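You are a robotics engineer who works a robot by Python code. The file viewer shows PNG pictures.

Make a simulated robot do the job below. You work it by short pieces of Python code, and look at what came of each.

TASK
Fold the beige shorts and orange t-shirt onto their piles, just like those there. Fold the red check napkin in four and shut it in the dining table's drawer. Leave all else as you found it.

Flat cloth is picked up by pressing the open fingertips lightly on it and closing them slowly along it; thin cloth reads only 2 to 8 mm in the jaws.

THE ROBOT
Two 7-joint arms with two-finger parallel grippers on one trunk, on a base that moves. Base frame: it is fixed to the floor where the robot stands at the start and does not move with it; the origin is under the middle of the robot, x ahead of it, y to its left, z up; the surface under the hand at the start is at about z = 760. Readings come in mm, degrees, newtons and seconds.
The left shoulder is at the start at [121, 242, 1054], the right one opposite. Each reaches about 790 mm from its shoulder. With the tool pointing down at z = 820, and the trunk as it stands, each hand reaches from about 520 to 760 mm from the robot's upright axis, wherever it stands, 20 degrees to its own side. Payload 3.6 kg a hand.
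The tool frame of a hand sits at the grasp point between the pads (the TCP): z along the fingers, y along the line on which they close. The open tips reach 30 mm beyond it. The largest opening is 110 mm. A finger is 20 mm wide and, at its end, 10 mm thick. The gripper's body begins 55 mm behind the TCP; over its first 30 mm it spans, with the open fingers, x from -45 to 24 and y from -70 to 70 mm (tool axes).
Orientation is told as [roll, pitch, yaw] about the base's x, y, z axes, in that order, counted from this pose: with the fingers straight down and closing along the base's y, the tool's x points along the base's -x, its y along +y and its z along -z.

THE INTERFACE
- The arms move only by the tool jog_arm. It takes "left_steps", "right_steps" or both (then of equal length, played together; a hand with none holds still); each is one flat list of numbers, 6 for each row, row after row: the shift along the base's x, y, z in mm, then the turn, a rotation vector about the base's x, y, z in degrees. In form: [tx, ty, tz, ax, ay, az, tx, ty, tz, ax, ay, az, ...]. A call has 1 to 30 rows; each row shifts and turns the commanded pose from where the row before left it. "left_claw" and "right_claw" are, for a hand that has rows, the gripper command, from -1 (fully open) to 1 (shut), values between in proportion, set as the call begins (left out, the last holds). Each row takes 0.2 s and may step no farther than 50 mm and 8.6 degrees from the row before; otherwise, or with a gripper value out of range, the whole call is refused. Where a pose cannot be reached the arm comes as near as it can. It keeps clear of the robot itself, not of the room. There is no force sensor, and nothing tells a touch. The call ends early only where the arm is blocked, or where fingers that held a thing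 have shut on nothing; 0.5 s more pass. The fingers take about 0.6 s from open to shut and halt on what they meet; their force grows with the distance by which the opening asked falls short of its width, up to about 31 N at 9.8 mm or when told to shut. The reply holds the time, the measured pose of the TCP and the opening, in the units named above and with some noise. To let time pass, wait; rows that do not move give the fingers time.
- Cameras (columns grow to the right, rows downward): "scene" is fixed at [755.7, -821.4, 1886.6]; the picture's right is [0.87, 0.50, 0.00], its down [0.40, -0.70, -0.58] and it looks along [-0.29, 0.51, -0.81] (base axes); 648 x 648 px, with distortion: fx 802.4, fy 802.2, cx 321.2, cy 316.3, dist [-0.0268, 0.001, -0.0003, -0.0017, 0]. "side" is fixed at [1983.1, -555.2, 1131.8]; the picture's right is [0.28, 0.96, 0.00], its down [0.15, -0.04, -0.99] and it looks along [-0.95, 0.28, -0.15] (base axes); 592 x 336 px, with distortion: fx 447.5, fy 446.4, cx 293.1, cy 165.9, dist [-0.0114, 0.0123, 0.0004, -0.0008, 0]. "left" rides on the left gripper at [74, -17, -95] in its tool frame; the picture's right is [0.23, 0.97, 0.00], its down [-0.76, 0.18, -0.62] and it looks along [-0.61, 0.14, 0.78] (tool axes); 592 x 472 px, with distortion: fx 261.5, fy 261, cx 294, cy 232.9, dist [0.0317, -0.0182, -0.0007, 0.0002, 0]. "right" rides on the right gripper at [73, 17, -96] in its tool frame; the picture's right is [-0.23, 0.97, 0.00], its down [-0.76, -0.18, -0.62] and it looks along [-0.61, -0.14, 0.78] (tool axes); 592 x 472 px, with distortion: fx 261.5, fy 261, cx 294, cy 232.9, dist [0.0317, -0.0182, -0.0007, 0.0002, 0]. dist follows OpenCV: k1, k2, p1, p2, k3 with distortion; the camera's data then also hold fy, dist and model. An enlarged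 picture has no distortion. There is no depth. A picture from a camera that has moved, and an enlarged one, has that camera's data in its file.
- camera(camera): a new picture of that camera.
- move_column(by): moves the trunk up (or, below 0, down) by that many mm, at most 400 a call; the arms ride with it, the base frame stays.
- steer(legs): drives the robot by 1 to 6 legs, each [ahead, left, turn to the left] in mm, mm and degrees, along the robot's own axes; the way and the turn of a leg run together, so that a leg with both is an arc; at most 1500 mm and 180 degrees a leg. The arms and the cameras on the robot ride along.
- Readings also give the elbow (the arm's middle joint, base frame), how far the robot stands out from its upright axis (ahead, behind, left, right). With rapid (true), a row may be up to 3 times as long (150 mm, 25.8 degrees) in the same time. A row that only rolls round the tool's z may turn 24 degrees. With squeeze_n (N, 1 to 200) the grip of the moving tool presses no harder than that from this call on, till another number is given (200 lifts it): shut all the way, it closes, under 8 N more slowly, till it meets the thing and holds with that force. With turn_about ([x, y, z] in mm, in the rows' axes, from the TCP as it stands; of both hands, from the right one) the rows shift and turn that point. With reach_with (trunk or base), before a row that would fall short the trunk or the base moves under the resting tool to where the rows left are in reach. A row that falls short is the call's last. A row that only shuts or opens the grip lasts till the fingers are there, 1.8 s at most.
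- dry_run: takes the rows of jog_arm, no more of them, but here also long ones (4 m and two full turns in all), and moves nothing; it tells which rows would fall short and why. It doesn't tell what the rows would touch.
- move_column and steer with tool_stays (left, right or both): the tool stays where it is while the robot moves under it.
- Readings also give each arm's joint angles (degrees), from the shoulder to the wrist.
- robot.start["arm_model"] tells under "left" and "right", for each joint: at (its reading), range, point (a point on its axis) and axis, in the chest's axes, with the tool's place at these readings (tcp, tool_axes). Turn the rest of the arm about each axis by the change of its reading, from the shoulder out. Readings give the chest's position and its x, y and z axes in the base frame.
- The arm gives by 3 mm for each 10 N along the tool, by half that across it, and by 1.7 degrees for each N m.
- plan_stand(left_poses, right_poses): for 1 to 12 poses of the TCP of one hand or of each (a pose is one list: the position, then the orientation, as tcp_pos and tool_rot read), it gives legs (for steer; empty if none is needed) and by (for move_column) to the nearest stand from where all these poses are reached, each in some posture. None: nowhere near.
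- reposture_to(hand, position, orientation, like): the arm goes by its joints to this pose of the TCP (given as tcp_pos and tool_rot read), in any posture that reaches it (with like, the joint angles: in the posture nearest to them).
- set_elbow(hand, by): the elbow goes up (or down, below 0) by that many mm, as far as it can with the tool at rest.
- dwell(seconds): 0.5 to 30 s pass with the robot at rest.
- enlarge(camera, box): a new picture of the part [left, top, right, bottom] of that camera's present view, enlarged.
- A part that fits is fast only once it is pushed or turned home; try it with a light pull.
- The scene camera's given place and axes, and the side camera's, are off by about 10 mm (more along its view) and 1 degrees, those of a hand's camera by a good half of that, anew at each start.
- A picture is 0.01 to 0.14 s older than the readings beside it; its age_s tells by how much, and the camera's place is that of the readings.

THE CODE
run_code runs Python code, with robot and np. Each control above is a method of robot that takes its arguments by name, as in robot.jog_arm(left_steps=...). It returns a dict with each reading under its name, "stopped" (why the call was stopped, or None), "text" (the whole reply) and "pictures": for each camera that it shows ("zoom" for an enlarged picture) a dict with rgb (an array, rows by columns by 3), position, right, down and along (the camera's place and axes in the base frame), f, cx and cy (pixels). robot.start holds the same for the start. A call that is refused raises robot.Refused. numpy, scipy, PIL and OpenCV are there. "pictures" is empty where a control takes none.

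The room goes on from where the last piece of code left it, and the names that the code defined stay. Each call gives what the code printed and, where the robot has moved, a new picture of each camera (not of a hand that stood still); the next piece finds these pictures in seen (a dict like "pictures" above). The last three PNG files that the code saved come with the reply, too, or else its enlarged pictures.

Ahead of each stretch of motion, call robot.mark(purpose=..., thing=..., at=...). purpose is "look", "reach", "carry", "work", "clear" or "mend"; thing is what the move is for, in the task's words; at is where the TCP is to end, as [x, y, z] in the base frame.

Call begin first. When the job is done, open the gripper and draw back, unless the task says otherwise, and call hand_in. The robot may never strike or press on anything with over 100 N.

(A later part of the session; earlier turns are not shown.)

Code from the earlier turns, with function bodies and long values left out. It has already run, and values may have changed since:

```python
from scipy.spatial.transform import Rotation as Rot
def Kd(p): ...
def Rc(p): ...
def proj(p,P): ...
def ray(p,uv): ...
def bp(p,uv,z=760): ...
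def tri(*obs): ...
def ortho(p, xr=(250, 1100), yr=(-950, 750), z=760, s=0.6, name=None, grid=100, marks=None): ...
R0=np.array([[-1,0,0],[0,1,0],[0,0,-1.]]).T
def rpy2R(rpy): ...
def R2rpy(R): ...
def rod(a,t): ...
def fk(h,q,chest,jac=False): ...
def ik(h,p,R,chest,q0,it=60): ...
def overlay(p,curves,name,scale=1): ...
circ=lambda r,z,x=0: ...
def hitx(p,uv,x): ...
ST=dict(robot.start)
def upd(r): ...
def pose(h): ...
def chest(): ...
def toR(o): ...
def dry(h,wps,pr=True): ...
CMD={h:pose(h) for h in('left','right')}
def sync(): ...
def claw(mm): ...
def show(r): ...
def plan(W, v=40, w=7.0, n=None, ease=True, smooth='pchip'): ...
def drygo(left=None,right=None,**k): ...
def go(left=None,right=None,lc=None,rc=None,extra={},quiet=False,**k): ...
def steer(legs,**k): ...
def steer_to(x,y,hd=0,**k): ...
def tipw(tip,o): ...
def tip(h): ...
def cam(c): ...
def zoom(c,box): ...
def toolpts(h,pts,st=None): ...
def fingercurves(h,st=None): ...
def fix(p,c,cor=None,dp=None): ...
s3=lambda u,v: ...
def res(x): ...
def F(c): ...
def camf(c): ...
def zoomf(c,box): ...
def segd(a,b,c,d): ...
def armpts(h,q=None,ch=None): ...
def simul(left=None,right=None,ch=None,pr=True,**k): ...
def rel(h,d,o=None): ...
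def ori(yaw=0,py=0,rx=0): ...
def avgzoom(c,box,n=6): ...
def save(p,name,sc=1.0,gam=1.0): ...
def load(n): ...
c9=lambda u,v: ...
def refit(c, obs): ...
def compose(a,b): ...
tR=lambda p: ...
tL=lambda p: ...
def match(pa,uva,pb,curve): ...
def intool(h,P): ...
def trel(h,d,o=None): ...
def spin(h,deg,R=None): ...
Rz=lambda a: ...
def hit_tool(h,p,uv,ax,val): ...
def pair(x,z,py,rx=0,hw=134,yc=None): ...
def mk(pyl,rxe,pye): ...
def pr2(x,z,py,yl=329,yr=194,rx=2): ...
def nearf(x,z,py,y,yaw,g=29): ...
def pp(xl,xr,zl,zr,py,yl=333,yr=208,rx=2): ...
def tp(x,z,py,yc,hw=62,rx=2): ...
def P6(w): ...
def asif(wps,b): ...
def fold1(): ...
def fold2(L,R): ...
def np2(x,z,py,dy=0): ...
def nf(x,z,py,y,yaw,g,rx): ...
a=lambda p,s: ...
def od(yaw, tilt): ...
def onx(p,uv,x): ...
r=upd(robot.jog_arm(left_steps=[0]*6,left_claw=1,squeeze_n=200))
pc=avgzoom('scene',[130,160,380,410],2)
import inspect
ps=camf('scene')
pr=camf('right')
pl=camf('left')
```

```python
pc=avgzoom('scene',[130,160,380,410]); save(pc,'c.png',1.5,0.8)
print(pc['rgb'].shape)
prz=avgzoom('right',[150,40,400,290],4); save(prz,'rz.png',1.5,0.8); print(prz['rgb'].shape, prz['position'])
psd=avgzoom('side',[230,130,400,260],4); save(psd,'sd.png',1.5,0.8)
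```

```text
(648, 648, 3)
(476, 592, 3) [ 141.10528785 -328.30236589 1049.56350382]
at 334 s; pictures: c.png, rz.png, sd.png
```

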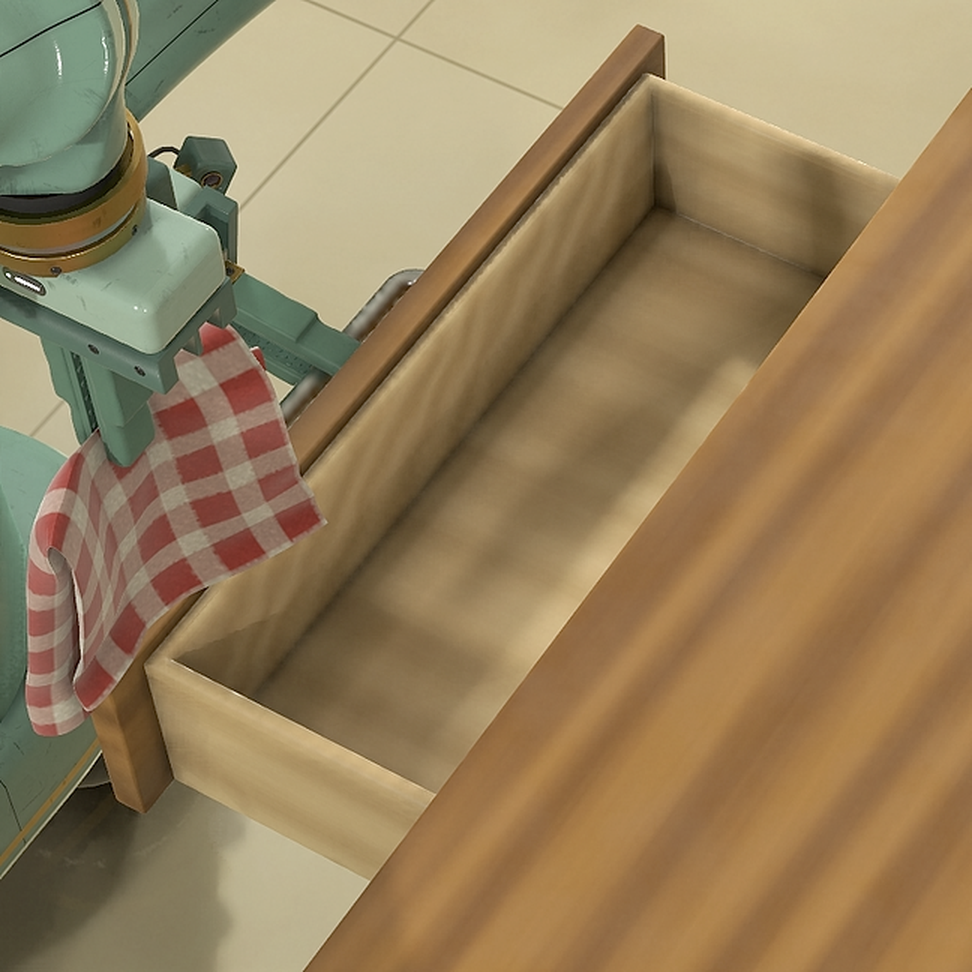

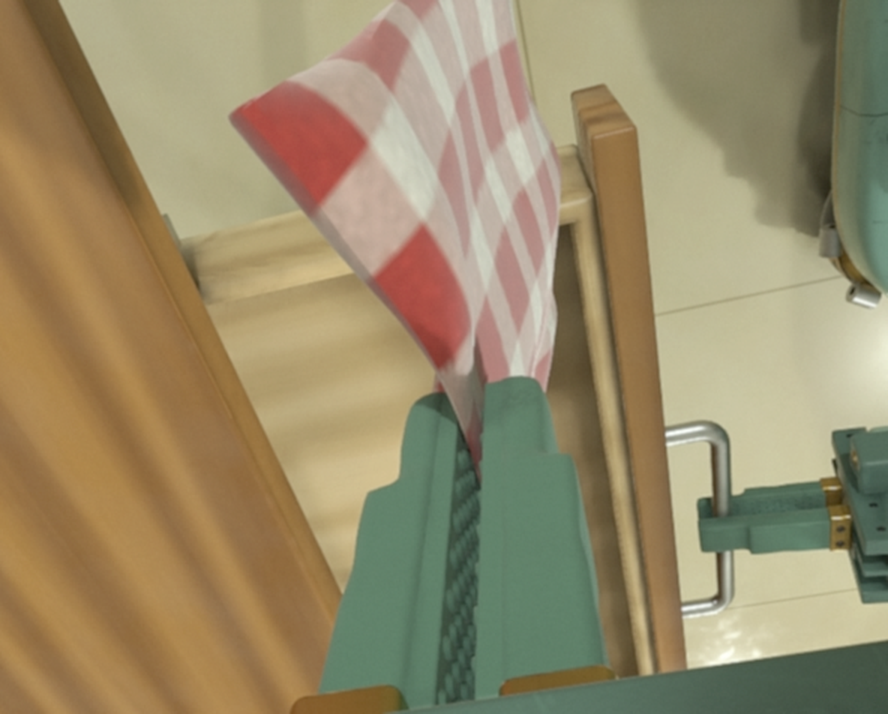

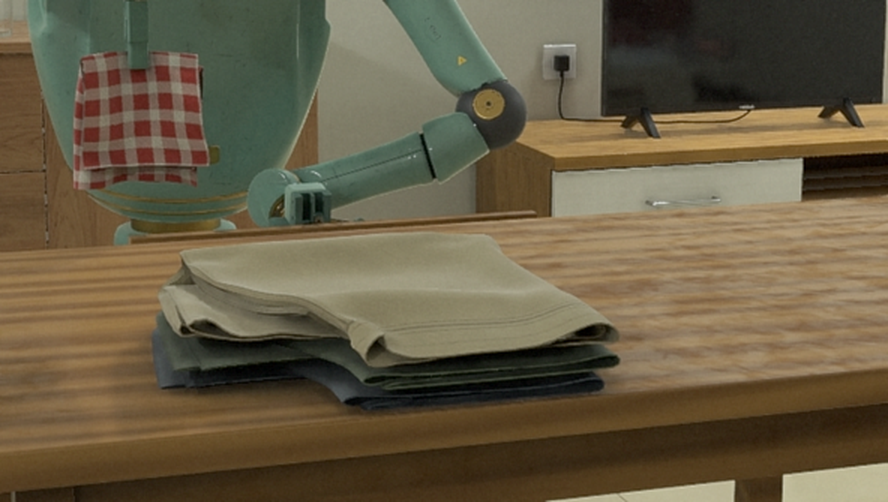

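```python
X,e=tri((pc,a((168,658),1.5)),(prz,a((575,222),1.5))); print('inner right rim',X,e)
zr=X[2]
for z in (715,720,725):
    L=bp(pc,[a((652,88),1.5)],z)[0]; print(z,'left rim',L,'floor',onx(pc,a((657,207),1.5),L[0]), 'right rim',bp(pc,[a((168,658),1.5)],z)[0])
print('panel top', bp(pc,a([(640,24),(663,36)],1.5),730))
print('panel bottom', bp(pc,a([(119,800),(144,812)],1.5),630))
print('outer wall', bp(pc,a([(146,665)],1.5),720), bp(pc,a([(174,778)],1.5),635))
print('table edge',bp(pc,a([(972,88),(305,971)],1.5),760))
print('table edge right cam',bp(prz,a([(33,0),(340,612)],1.5),760))
print('right cam panel',bp(prz,a([(636,126),(587,138),(686,665)],1.5),730))
print('right cam wall',bp(prz,a([(575,222),(638,670),(205,303)],1.5),720))
print(ST['right_joint angles'], ST['left_joint angles'])
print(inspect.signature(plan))
```

```text
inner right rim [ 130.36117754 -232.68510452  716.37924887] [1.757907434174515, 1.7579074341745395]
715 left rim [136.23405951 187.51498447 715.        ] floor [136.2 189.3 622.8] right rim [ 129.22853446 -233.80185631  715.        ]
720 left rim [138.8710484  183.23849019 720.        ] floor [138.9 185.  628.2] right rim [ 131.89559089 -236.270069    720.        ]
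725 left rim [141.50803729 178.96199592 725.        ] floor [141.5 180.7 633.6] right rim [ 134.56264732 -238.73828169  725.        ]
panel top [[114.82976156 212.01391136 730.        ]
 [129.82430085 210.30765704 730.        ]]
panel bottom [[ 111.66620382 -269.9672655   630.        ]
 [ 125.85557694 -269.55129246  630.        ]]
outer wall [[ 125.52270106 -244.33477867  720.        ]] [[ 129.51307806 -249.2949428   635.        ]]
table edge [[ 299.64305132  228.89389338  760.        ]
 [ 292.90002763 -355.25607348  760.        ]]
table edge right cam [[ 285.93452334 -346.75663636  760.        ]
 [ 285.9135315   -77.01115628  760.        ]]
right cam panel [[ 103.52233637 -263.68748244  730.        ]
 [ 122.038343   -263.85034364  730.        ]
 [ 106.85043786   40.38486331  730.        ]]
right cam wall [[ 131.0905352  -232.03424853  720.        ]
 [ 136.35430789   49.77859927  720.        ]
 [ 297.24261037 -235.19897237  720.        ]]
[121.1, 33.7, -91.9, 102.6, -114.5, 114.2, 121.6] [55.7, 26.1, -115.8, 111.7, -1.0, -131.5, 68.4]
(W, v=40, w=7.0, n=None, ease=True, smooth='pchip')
at 334 s; pictures: none, as the robot has not moved
```

```python
sync()
X0=212
W1=[tipw((X0-10,-200,880),ori(45,0,0)), tipw((X0,-160,830),ori(15,0,0))]
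W2=[tipw((X0,-155,780),ori(5,0,0)),tipw((X0,-125,745),ori(0,0,0)),tipw((X0,-50,690),ori(0,0,0)),tipw((X0,30,640),ori(0,0,0)),tipw((X0,40,630),ori(0,0,0))]
print(drygo(None,W1+W2))
simul(None,W1+W2)
psd=avgzoom('side',[200,200,480,336],4); save(psd,'sd.png',1.5,0.6)
print(ST.keys())
```

```text
dry 20 rows: right hand would fall short: row 12, 13, 14, 15, 16, 17, 18, 19 (row 12: joint 5, 7 at its end (1 is at the shoulder); short by 17.0 mm and 6.0 degrees; the last pose is in reach with the trunk moved by -150.0 mm; with reach_with the robot looks for a place from which the rows are in reach)
False
[(369, [0]), (363, [0]), (355, [0]), (348, [0]), (340, [0]), (331, [0]), (322, [0]), (313, [0]), (303, [0]), (292, [0]), (286, [17]), (276, [35]), (259, [53]), (236, [64]), (215, [63]), (202, [68]), (191, [81]), (185, [101]), (159, [112]), (155, [120])] [  56.   26. -116.  112.   -1. -132.   68.] [  72.  -16.  -54.   34. -155.   94.  170.] elbows [-63. 228. 820.] [  15. -260.  903.]
dict_keys(['stopped', 'text', 'time_s', 'left_tcp_pos', 'left_tool_rot', 'left_finger_gap', 'left_joint angles', 'left_elbow', 'right_tcp_pos', 'right_tool_rot', 'right_finger_gap', 'right_joint angles', 'right_elbow', 'trunk travel left (down, up)', 'robot x, y, heading', 'stands out', 'chest position', 'chest axes', 'pictures', 'arm_model', "left joints allow a turn about the tool's z of", "right joints allow a turn about the tool's z of", 'stopped in row 2 (left hand)'])
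at 334 s; pictures: scene, side, sd.png
```

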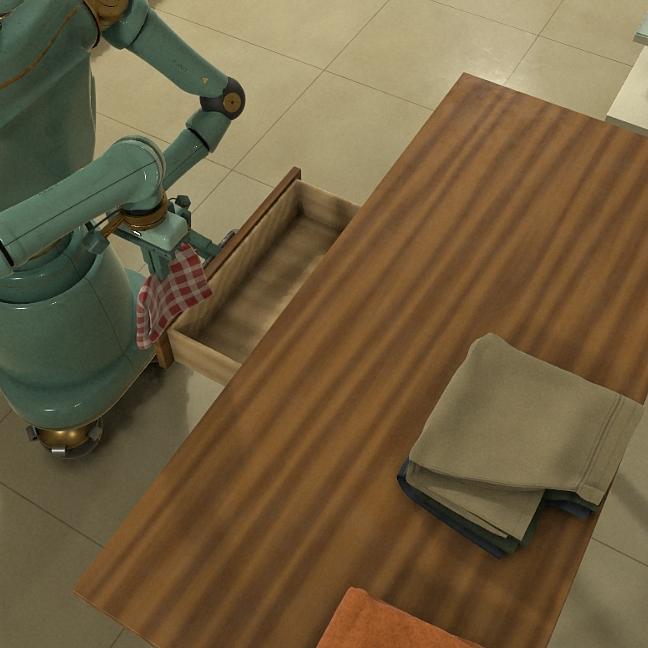

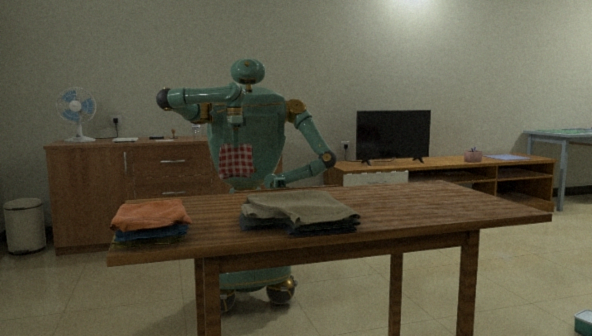

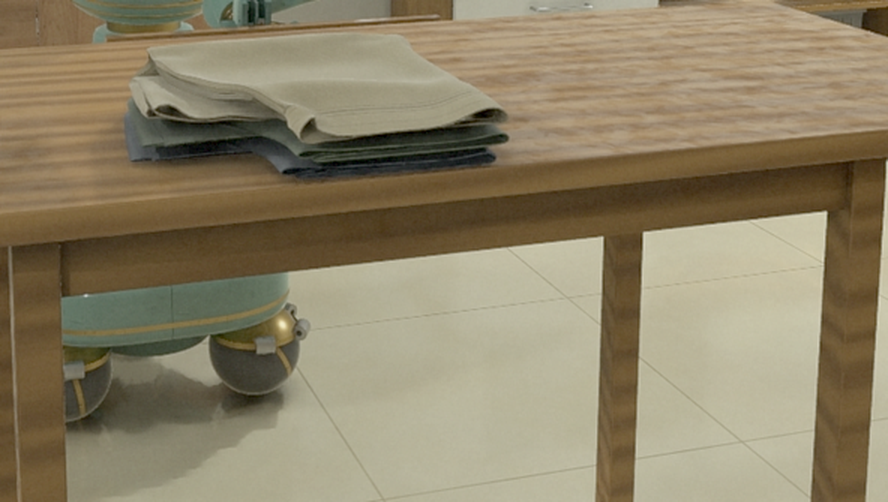

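```python
print(ST['chest position'],ST['chest axes'],ST['trunk travel left (down, up)'],ST['stands out'])
for h in('left','right'):
    print(h,[j['range'] for j in robot.start['arm_model'][h]['joints']] if 'joints' in robot.start['arm_model'][h] else robot.start['arm_model'][h])
def P6(w):
    R=toR(w[1]); e=Rot.from_matrix(R@R0.T).as_euler('xyz',degrees=True); return list(map(float,w[0]))+list(map(float,e))
print(P6((CMD['left'][0],CMD['left'][1])),ST['left_tool_rot'])
r=robot.plan_stand(left_poses=[list(ST['left_tcp_pos'])+list(ST['left_tool_rot'])],right_poses=[P6(w) for w in W1+W2]); print(r['text'])
r=robot.plan_stand(right_poses=[P6(w) for w in W1+W2]); print(r['text'])
```

```text
[-255.4, -128.2, 1059.4] [[0.9585, 0.0018, -0.2852], [-0.0019, 1.0, -0.0001], [0.2852, 0.0006, 0.9585]] [-173.0, 590.0] [580.0, 320.0, 430.0, 450.0]
left {'at': [103.89, 63.0, -73.39, 121.49, 142.51, -128.68, 104.74], 'range': [[-66.0, 170.0], [-23.0, 147.0], [-147.0, 147.0], [2.0, 144.0], [-164.0, 164.0], [-164.0, 164.0], [-172.0, 172.0]], 'point': [[19.3, 173.6, 0.1], [19.3, 241.6, 0.1], [60.5, 325.0, 10.4], [178.9, 506.9, 48.3], [239.9, 445.4, 91.1], [321.7, 281.6, 160.6], [337.6, 281.5, 107.9]], 'axis': [[0.0, -1.0, -0.0001], [-0.2407, -0.0001, 0.9706], [-0.4407, -0.891, -0.1094], [0.4779, -0.1297, -0.8688], [-0.4178, 0.8365, -0.3547], [-0.9446, 0.2269, 0.2374], [-0.2888, 0.0006, 0.9574]], 'slides': [False, False, False, False, False, False, False], 'tcp': [376.6, 281.4, -21.3], 'tool_axes': [[-0.9574, 0.0075, -0.2888], [0.0073, 1.0, 0.0016], [0.2888, -0.0006, -0.9574]]}
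right {'at': [137.78, 38.69, -95.2, 116.77, -98.81, 112.93, -139.71], 'range': [[-66.0, 170.0], [-23.0, 147.0], [-147.0, 147.0], [2.0, 144.0], [-164.0, 164.0], [-164.0, 164.0], [-172.0, 172.0]], 'point': [[19.3, -173.8, 0.1], [19.3, -241.8, 0.1], [68.3, -300.3, 54.2], [196.9, -414.2, 192.2], [235.1, -330.3, 221.5], [273.7, -139.3, 240.5], [289.3, -139.6, 187.8]], 'axis': [[0.0, -1.0, -0.0001], [0.741, 0.0001, -0.6715], [0.5241, -0.6252, 0.5783], [-0.6999, 0.0707, 0.7107], [0.1972, 0.9755, 0.0972], [-0.3959, 0.6567, -0.6419], [0.2835, -0.0048, -0.959]], 'slides': [False, False, False, False, False, False, False], 'tcp': [327.6, -140.2, 58.3], 'tool_axes': [[-0.959, -0.0025, -0.2835], [-0.001, 1.0, -0.0053], [0.2835, -0.0048, -0.959]]}
[55.2, -30.8, 680.1, 80.1, -0.4999999999999689, -89.30000000000001] [80.1, -0.5, -89.3]
legs: [[75.0, 75.0, 0.0], [0.0, 0.0, 15.0]]
by: 0.0
legs: [[75.0, 75.0, 0.0]]
by: -100.0
at 334 s; pictures: scene, side
```

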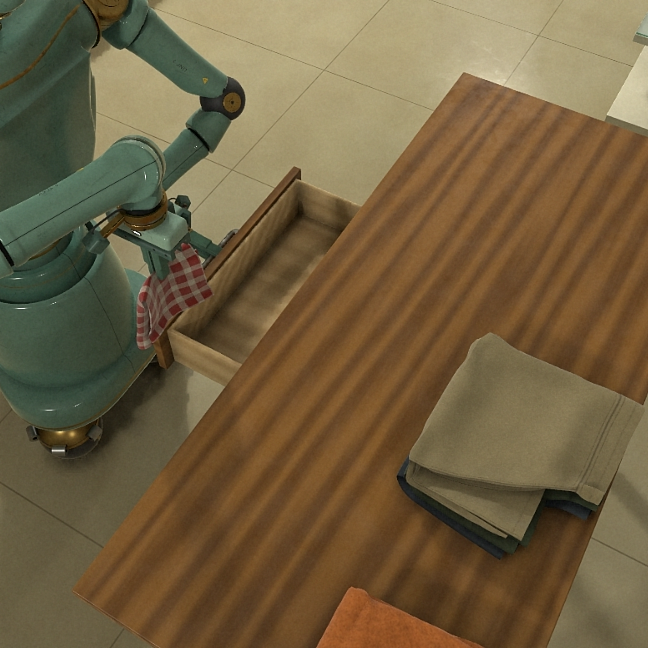

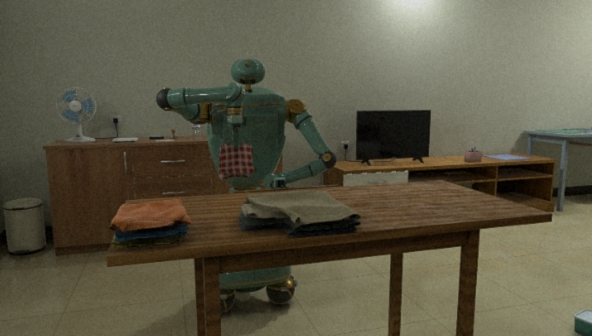

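```python
X0=212
for py in (-8,-15):
    W1=[tipw((X0-15,-120,890),ori(130,0,0)), tipw((X0,20,830),ori(165,0,0))]
    W2=[tipw((X0,40,780),ori(175,0,0)),tipw((X0,10,745),ori(180,-3,0)),tipw((X0,-60,690),ori(180,py/2,0)),tipw((X0,-135,640),ori(180,py,0)),tipw((X0,-145,625),ori(180,py,0))]
    print(drygo(None,W1+W2))
    simul(None,W1+W2)
```

```text
dry 20 rows: right hand would fall short: row 12, 13 (row 12: joint 2 at its end (1 is at the shoulder); short by 15.0 mm and 3.0 degrees; another posture of the arm reaches the last pose; with reach_with the robot looks for a place from which the rows are in reach)
False
[(366, [0]), (352, [0]), (338, [0]), (325, [0]), (311, [0]), (298, [0]), (286, [0]), (275, [0]), (265, [0]), (258, [0]), (249, [1]), (234, [13]), (209, [22]), (190, [10]), (175, [0]), (164, [0]), (163, [0]), (171, [0]), (182, [0]), (186, [0])] [  56.   26. -116.  112.   -1. -132.   68.] [  83.    9.  -96.   72. -142.   85.   45.] elbows [-63. 228. 820.] [  50. -389.  929.]
dry 20 rows: right hand would fall short: row 12, 13 (row 12: joint 2 at its end (1 is at the shoulder); short by 15.0 mm and 3.0 degrees; another posture of the arm reaches the last pose; with reach_with the robot looks for a place from which the rows are in reach)
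False
[(366, [0]), (352, [0]), (338, [0]), (325, [0]), (311, [0]), (298, [0]), (286, [0]), (275, [0]), (265, [0]), (257, [0]), (249, [1]), (234, [13]), (208, [22]), (190, [9]), (174, [0]), (163, [0]), (161, [0]), (167, [0]), (175, [0]), (179, [0])] [  56.   26. -116.  112.   -1. -132.   68.] [  83.   11.  -99.   79. -150.   83.   54.] elbows [-63. 228. 820.] [  49. -399.  928.]
at 334 s; pictures: scene, side
```

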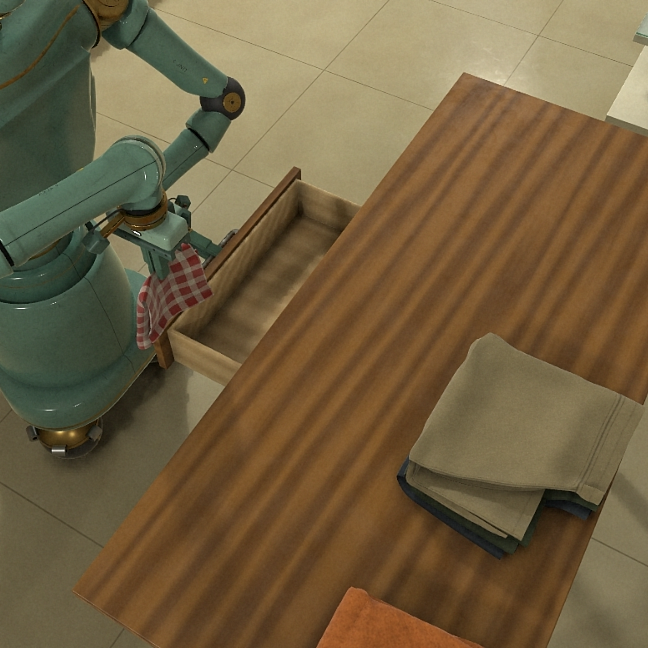

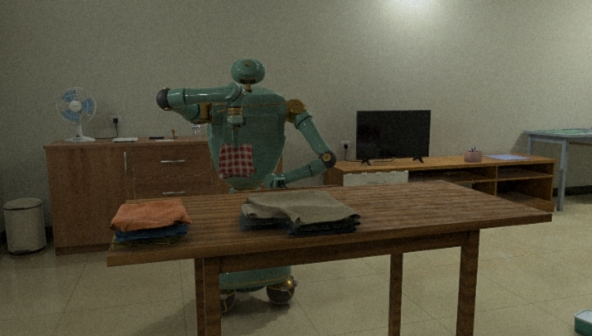

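```python
psd=avgzoom('side',[210,130,270,190],4); save(psd,'sd.png',1.5,0.7)
X0=210
W1=[tipw((X0-12,-130,905),ori(120,0,5)), tipw((X0-2,10,850),ori(142,0,14)), tipw((X0,70,795),ori(178,0,20))]
W2=[tipw((X0,55,765),ori(180,0,20)),tipw((X0,10,737),ori(180,-2,20)),tipw((X0,-50,695),ori(180,-6,20)),tipw((X0,-110,645),ori(180,-13,20)),tipw((X0,-118,628),ori(180,-14,20))]
print(drygo(None,W1+W2))
o=simul(None,W1+W2)
```

```text
dry 21 rows: every row is in reach
True
[(366, [0]), (353, [0]), (338, [0]), (323, [0]), (308, [0]), (290, [0]), (271, [0]), (258, [0]), (251, [0]), (247, [0]), (245, [0]), (242, [0]), (238, [0]), (228, [0]), (201, [0]), (181, [0]), (167, [0]), (160, [0]), (163, [0]), (173, [0]), (178, [0])] [  56.   26. -116.  112.   -1. -132.   68.] [  84.   18. -101.   83. -132.   55.   58.] elbows [-63. 228. 820.] [  45. -437.  934.]
at 334 s; pictures: scene, side, sd.png
```

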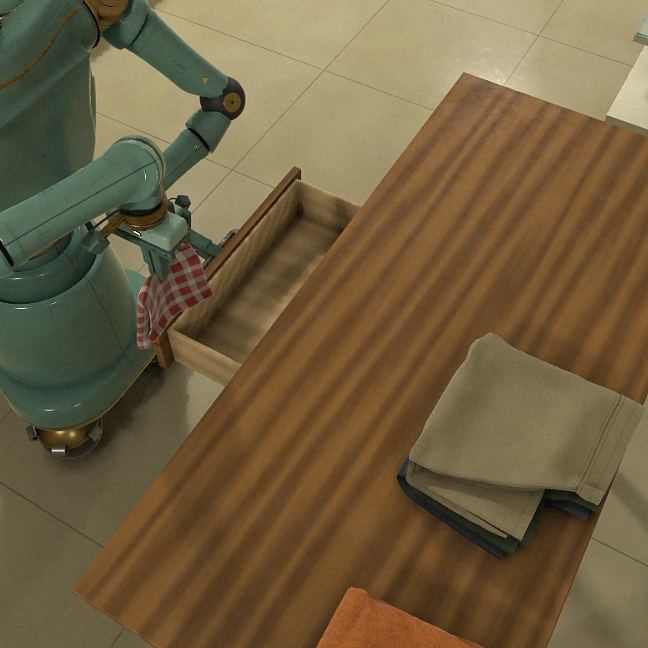

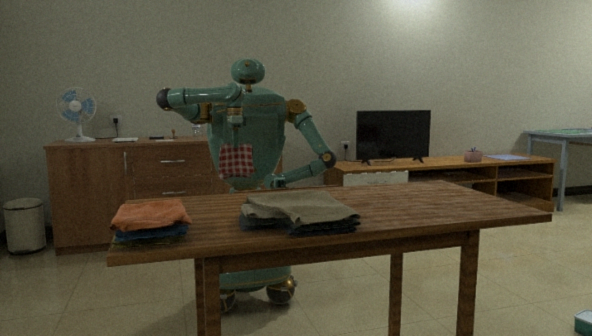

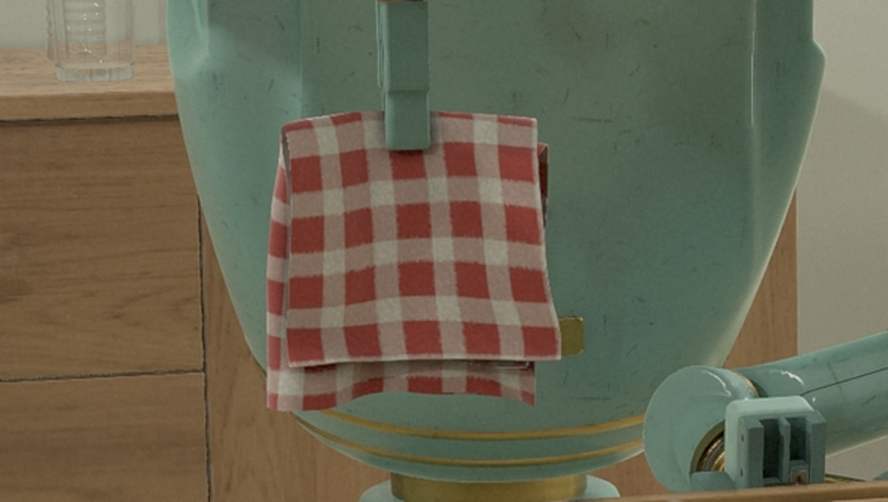

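```python
X0=212
W1=[tipw((X0-12,-130,905),ori(120,0,5)), tipw((X0-3,5,848),ori(142,0,14)), tipw((X0,68,792),ori(178,0,20))]
robot.mark(purpose='carry',thing='red check napkin',at=[float(v) for v in W1[-1][0]])
go(None,W1,v=32,w=7)
pc2=avgzoom('scene',[150,140,380,370],4); save(pc2,'c.png',1.5,0.8)
pr2=camf('right'); save(pr2,'r.png',1.6,0.7); print(pr2['position'])
```

```text
stopped: None | t 337.4 | base [-359.3, -129.3, -0.1] | chest [-255.4, -128.1, 1059.4]
  left [54.5, -31.0, 680.2] [80.1, -0.5, -89.5] gap 11.8 err [-0.7 -0.2  0.1] q [56, 26, -116, 112, -1, -132, 68]
  right [211.8, 57.8, 820.0] [-20.2, -0.8, 178.0] gap 2.9 err [-0.2  0.1 -0.2] q [100, -18, -91, 44, -108, 81, 39]
[279.15574473   5.60549635 901.72409783]
at 338 s; pictures: scene, right, side, c.png, r.png
```

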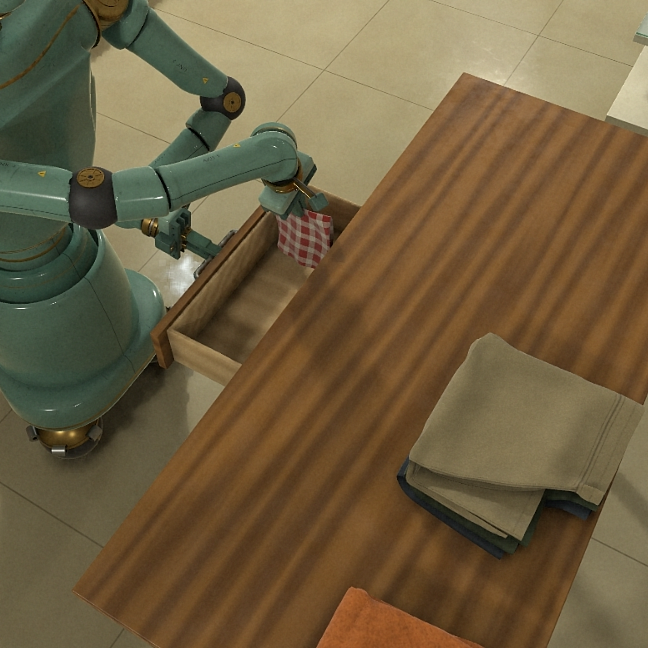

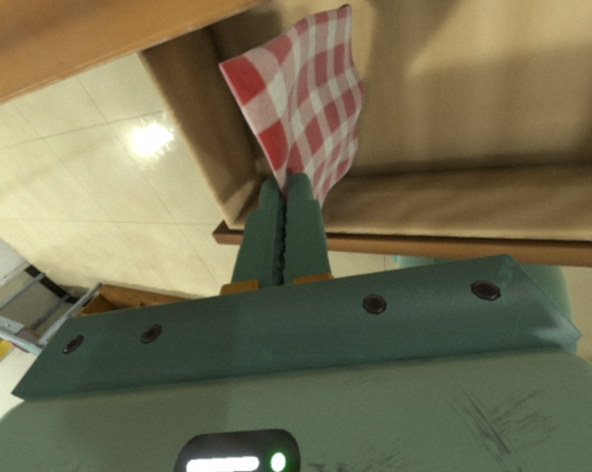

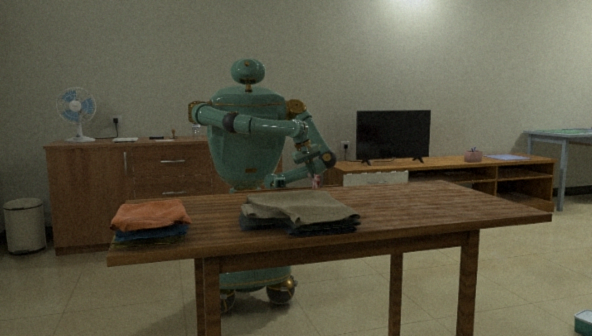

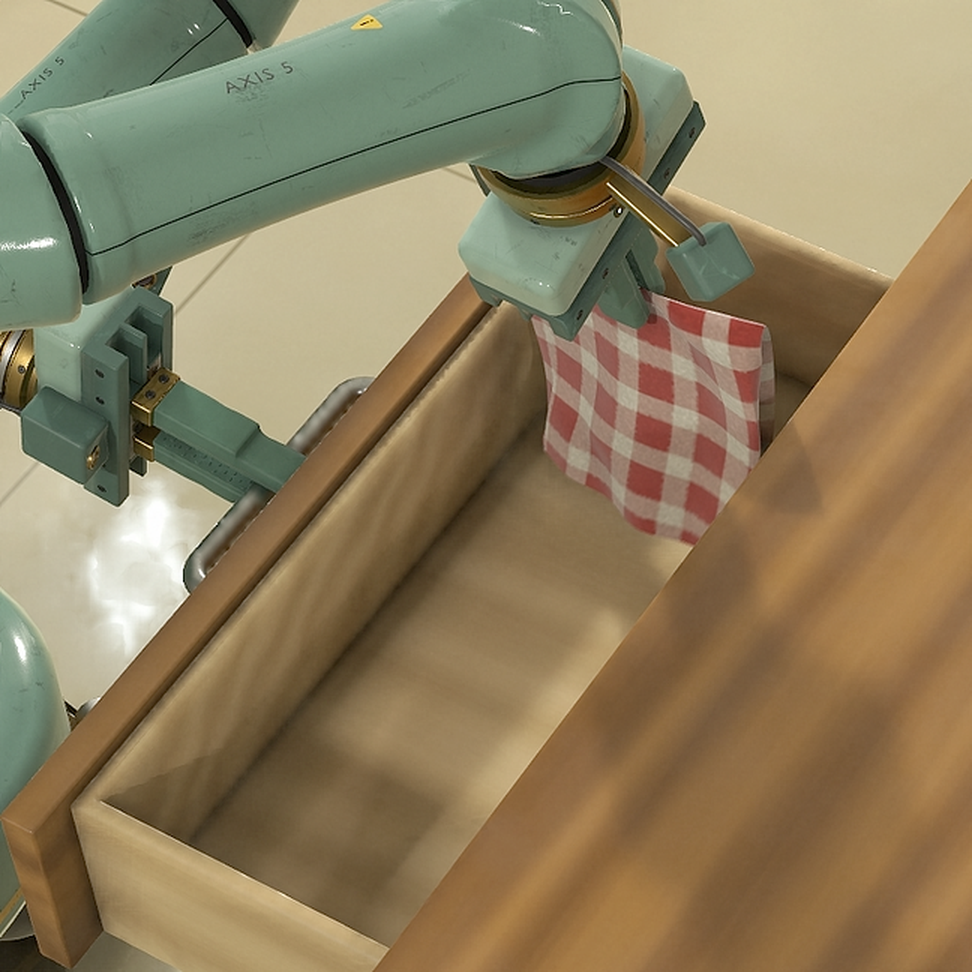

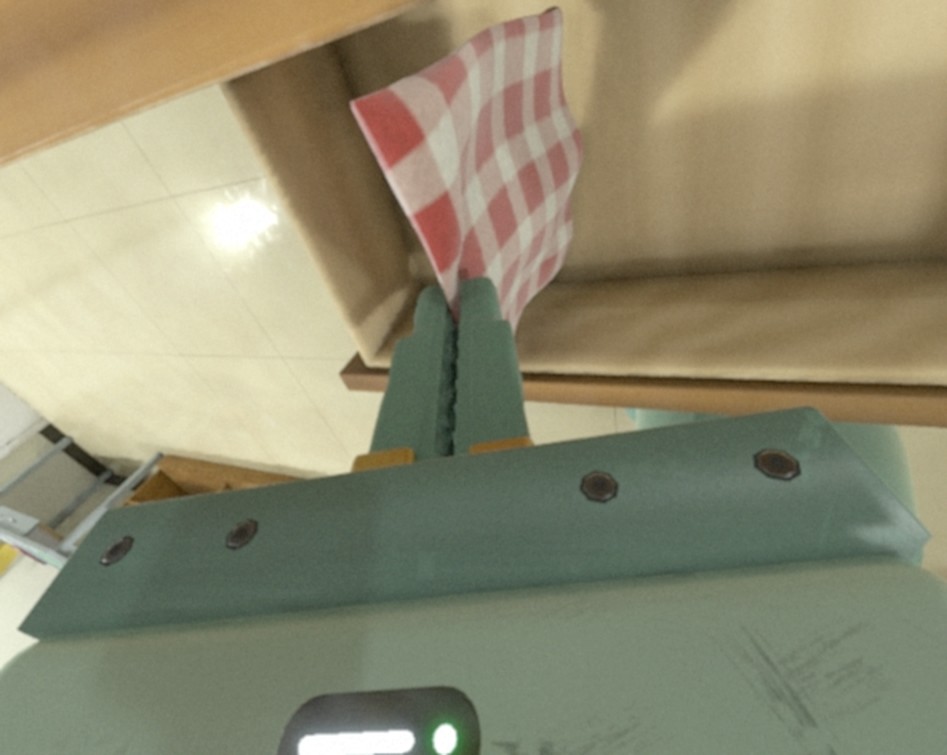

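```python
prz2=avgzoom('right',[200,100,592,300],4); save(prz2,'rz.png',1.6,0.7)
s=1.6
print('rim',bp(pr2,a([(530,362),(940,370),(365,348)],s),716))
print('panel',bp(pr2,a([(525,373),(940,386),(525,400),(940,425),(341,374),(350,388)],s),730))
print('table',bp(pr2,a([(0,150),(410,0)],s),760))
for x in (130,135,140): print(x,onx(pr2,a((575,281),s),x),onx(pr2,a((940,258),s),x))
print(tri((pr2,a((365,348),s)),(pc,a((652,88),1.5))))
# panel height from scene
T=bp(pc2,[a((5,822),1.5)],730)[0]; print(T,onx(pc2,a((45,957),1.5),T[0]))
T=bp(pc2,[a((72,808),1.5)],716)[0]; print(T,onx(pc2,a((103,930),1.5),T[0]))
T=bp(pc2,[a((98,798),1.5),a((330,508),1.5),a((490,312),1.5)],716); print(T,[onx(pc2,a(u,1.5),x) for u,x in(((200,830),T[0][0]+1),((370,620),T[1][0]),((530,425),T[2][0]))])
```

```text
rim [[122.24773687  80.32071768 716.        ]
 [121.49724036 -96.7376221  716.        ]
 [132.52979634 199.20709623 716.        ]]
panel [[125.75660103  79.15760391 730.        ]
 [125.06146147 -91.51053466 730.        ]
 [103.68605968  83.35037047 730.        ]
 [102.96875426 -98.13932142 730.        ]
 [119.58009535 218.68431405 730.        ]
 [105.74122189 218.11886931 730.        ]]
table [[297.67557236 324.02450568 760.        ]
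 [290.06713995  73.63720545 760.        ]]
130 [130.   66.2 636.2] [ 130.  -117.7  637.7]
135 [135.   64.2 645.1] [ 135.  -113.5  646.6]
140 [140.   62.1 654. ] [ 140.  -109.4  655.4]
(array([150.93623816, 169.58246651, 740.48022852]), [3.6119972738202746, 3.6119972738202084])
[ 110.48898946 -269.14333372  730.        ] [ 110.5 -269.3  626. ]
[ 122.70496332 -243.02248872  716.        ] [ 122.7 -244.   622.8]
[[ 129.14081591 -233.50836005  716.        ]
 [ 126.63098761  -54.06560585  716.        ]
 [ 126.03473882   81.76635904  716.        ]] [array([ 130.1, -179.9,  624.4]), array([126.6, -36.5, 614.9]), array([126. , 108.7, 609.3])]
at 338 s; pictures: rz.png
```

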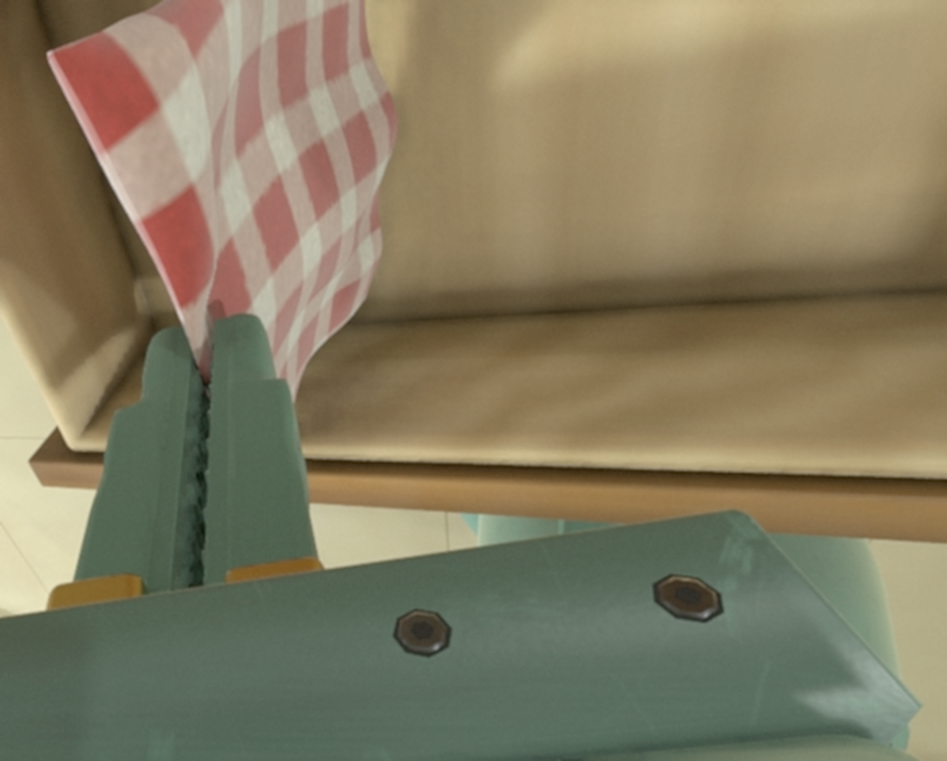

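```python
W2=[tipw((X0,52,765),ori(180,0,20)),tipw((X0,8,737),ori(180,-3,20)),tipw((X0,-45,700),ori(180,-7,20)),tipw((X0,-85,670),ori(180,-11,20))]
robot.mark(purpose='carry',thing='red check napkin',at=[float(v) for v in tipw((X0,-118,640),ori(180,-14,20))[0]])
go(None,W2,v=20,w=7)
pc3=avgzoom('scene',[140,160,370,390],4); save(pc3,'c.png',1.5,0.8)
pr3=camf('right'); save(pr3,'r.png',1.6,0.7); print(pr3['position'])
```

```text
stopped: None | t 340.4 | base [-359.3, -129.3, -0.1] | chest [-255.4, -128.1, 1059.4]
  left [54.3, -30.9, 680.2] [80.1, -0.5, -89.6] gap 11.8 err [-0.9 -0.1  0.1] q [56, 26, -116, 112, -1, -131, 68]
  right [205.9, -95.4, 698.1] [-20.3, 11.2, 180.0] gap 2.9 err [-0.7 -0.1  0.4] q [89, 14, -99, 82, -126, 61, 56]
[ 257.09306524 -145.22994873  792.18686878]
at 340 s; pictures: scene, right, side, c.png, r.png
```

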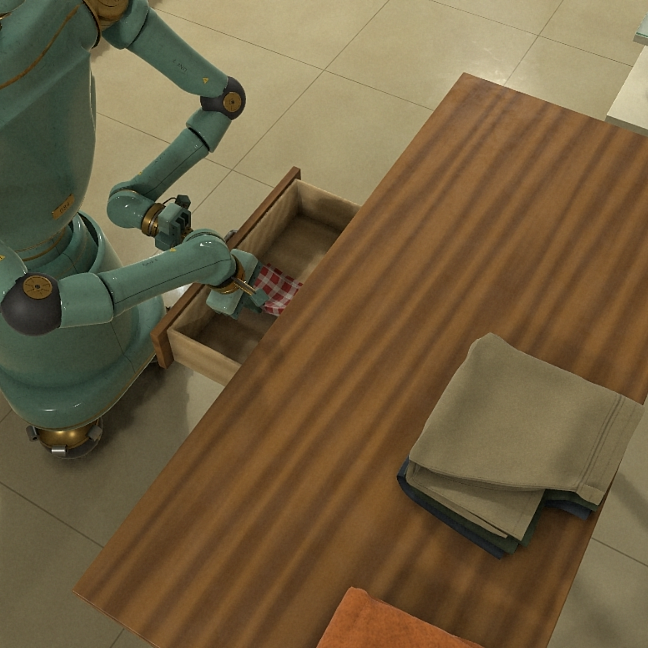

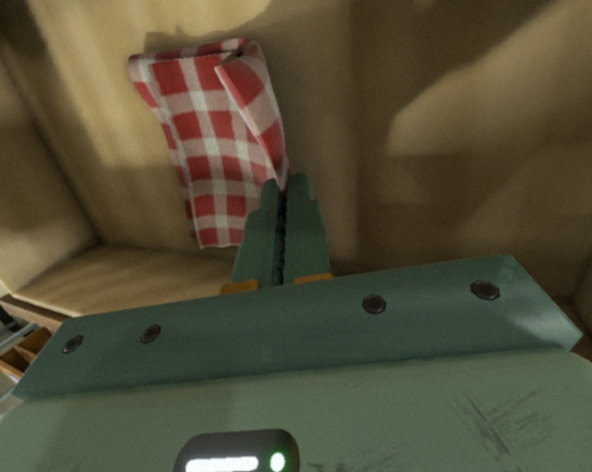

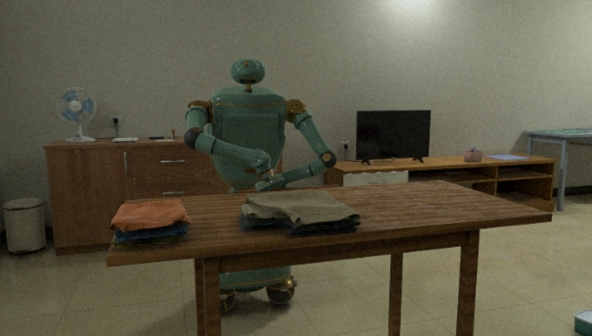

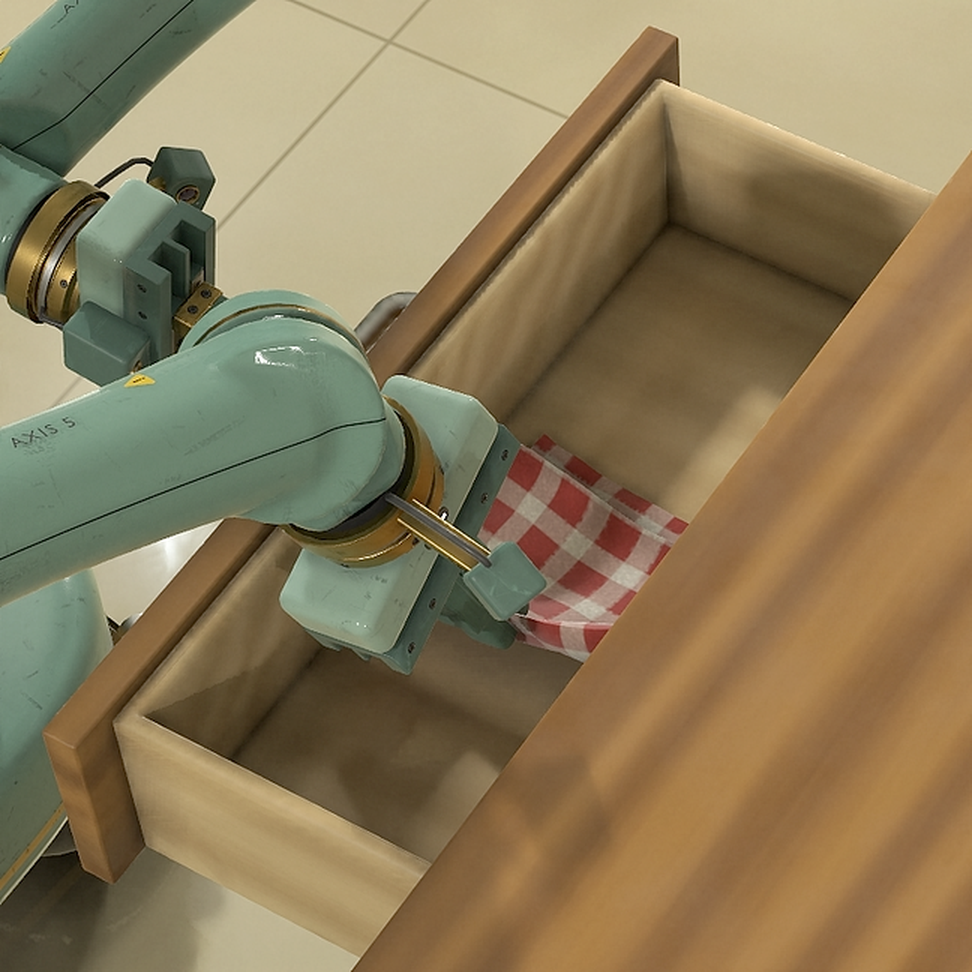

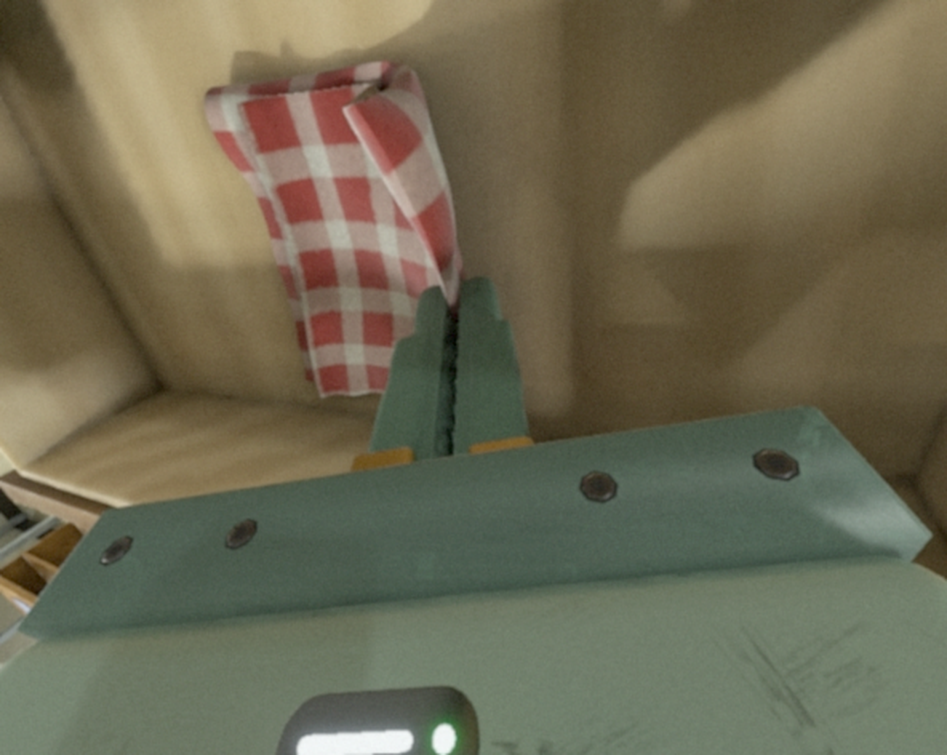

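```python
z1=avgzoom('right',[100,10,340,260],5); save(z1,'rz.png',1.7,0.7)
z2=avgzoom('scene',[245,250,320,325],5); save(z2,'c.png',1.4,0.8)
s=1.6
print('floor corner',tri((pr3,a((163,390),s)),(pc3,a((670,224),1.5))))
print('rim corner',tri((pr3,a((17,468),s)),(pr2,a((365,348),s))))
for z in (620,630,640,650):
    print(z,bp(pr3,a([(163,390),(300,406),(370,418),(915,478)],s),z)[:,:2].round(0).tolist(), bp(pr2,a([(575,281),(940,258)],s),z)[:,:2].round(0).tolist(), bp(pr3,a([(321,396),(240,100)],s),z)[:,:2].round(0).tolist())
```

```text
floor corner (array([143.09509894, 172.01670349, 644.85793146]), [2.542344158093364, 2.542344158093304])
rim corner (array([136.6945809 , 190.76456806, 724.59278127]), [2.149819795486819, 2.1498197954869496])
620 [[120.0, 227.0], [120.0, 77.0], [117.0, 20.0], [120.0, -238.0]] [[121.0, 70.0], [120.0, -126.0]] [[130.0, 54.0], [291.0, 34.0]]
630 [[128.0, 205.0], [128.0, 64.0], [125.0, 10.0], [128.0, -232.0]] [[127.0, 68.0], [126.0, -121.0]] [[138.0, 43.0], [289.0, 24.0]]
640 [[136.0, 184.0], [136.0, 51.0], [133.0, 0.0], [136.0, -227.0]] [[132.0, 65.0], [131.0, -117.0]] [[145.0, 31.0], [287.0, 13.0]]
650 [[144.0, 162.0], [144.0, 39.0], [141.0, -9.0], [144.0, -222.0]] [[138.0, 63.0], [137.0, -112.0]] [[152.0, 20.0], [285.0, 3.0]]
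at 340 s; pictures: rz.png, c.png
```

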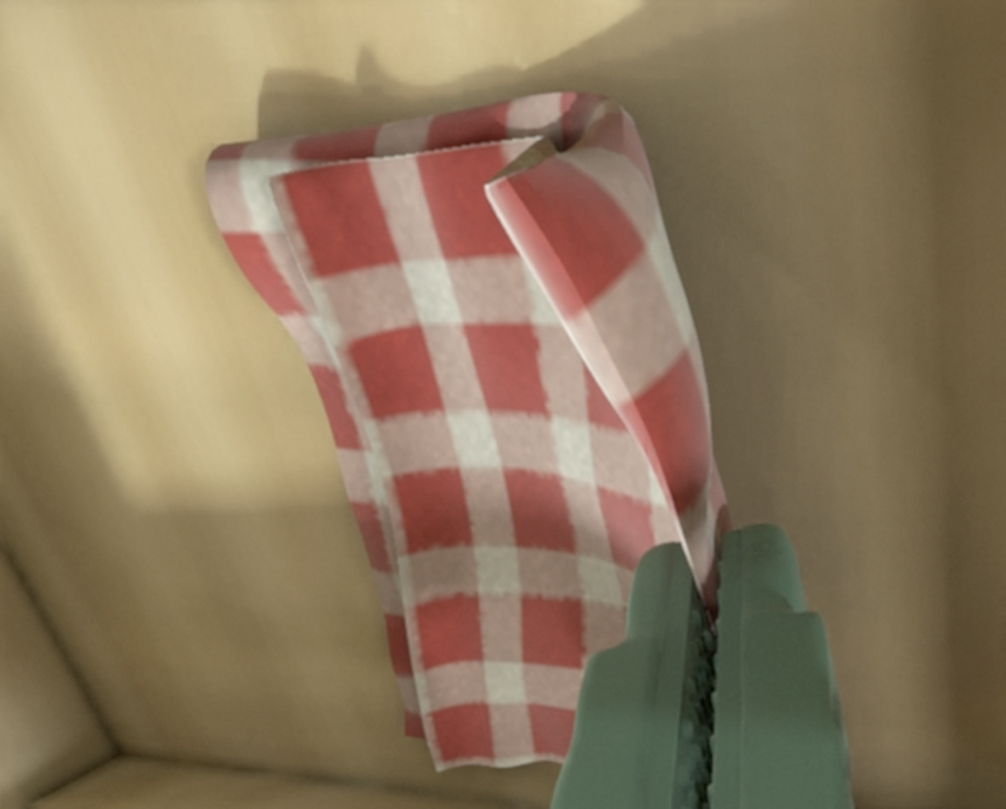

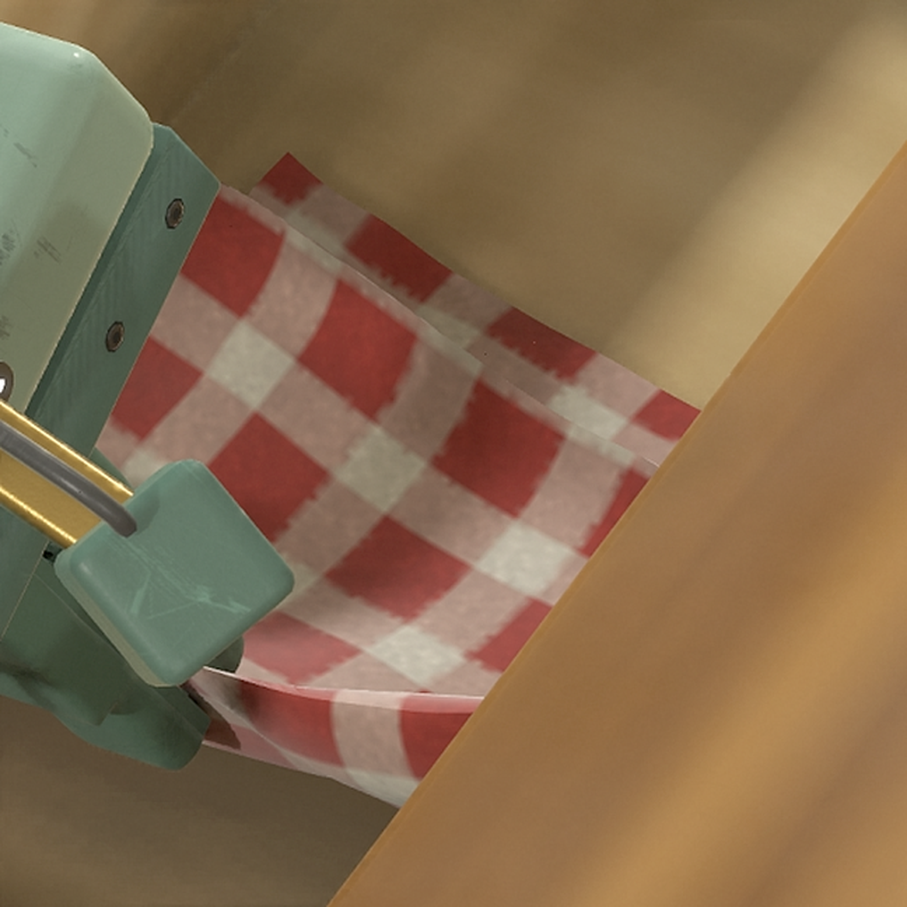

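```python
oE=ori(180,-14,28)
W3=[tipw((X0,-101,653),oE)]
print(drygo(None,W3))
go(None,W3,v=10,w=4)
robot.mark(purpose='clear',thing='red check napkin',at=[float(v) for v in tipw((X0,-104,657),oE)[0]])
go(None,[tipw((X0,-102,657),oE)],rc=24,n=3)
pc4=avgzoom('scene',[190,230,320,360],4); save(pc4,'c.png',1.4,0.8)
pr4=avgzoom('right',[100,0,420,290],4); save(pr4,'rz.png',1.6,0.7)
```

```text
dry 2 rows: every row is in reach
True
stopped: None | t 341.6 | base [-359.3, -129.3, -0.1] | chest [-255.4, -128.2, 1059.4]
  left [54.3, -30.9, 680.2] [80.1, -0.5, -89.6] gap 11.8 err [-0.9 -0.1  0.1] q [56, 26, -116, 112, -1, -131, 68]
  right [205.4, -115.4, 679.1] [-28.2, 14.3, 180.0] gap 2.9 err [-0.2 -0.3  0.4] q [83, 20, -97, 85, -127, 50, 54]
stopped: None | t 342.6 | base [-359.3, -129.3, -0.1] | chest [-255.5, -128.2, 1059.4]
  left [54.2, -30.9, 680.2] [80.1, -0.5, -89.6] gap 11.8 err [-1.  -0.1  0.1] q [56, 26, -116, 112, -1, -131, 68]
  right [204.9, -116.1, 682.7] [-28.2, 14.3, 180.0] gap 23.9 err [-0.7 -0.  -0. ] q [84, 21, -97, 86, -127, 50, 54]
at 343 s; pictures: scene, right, side, c.png, rz.png
```

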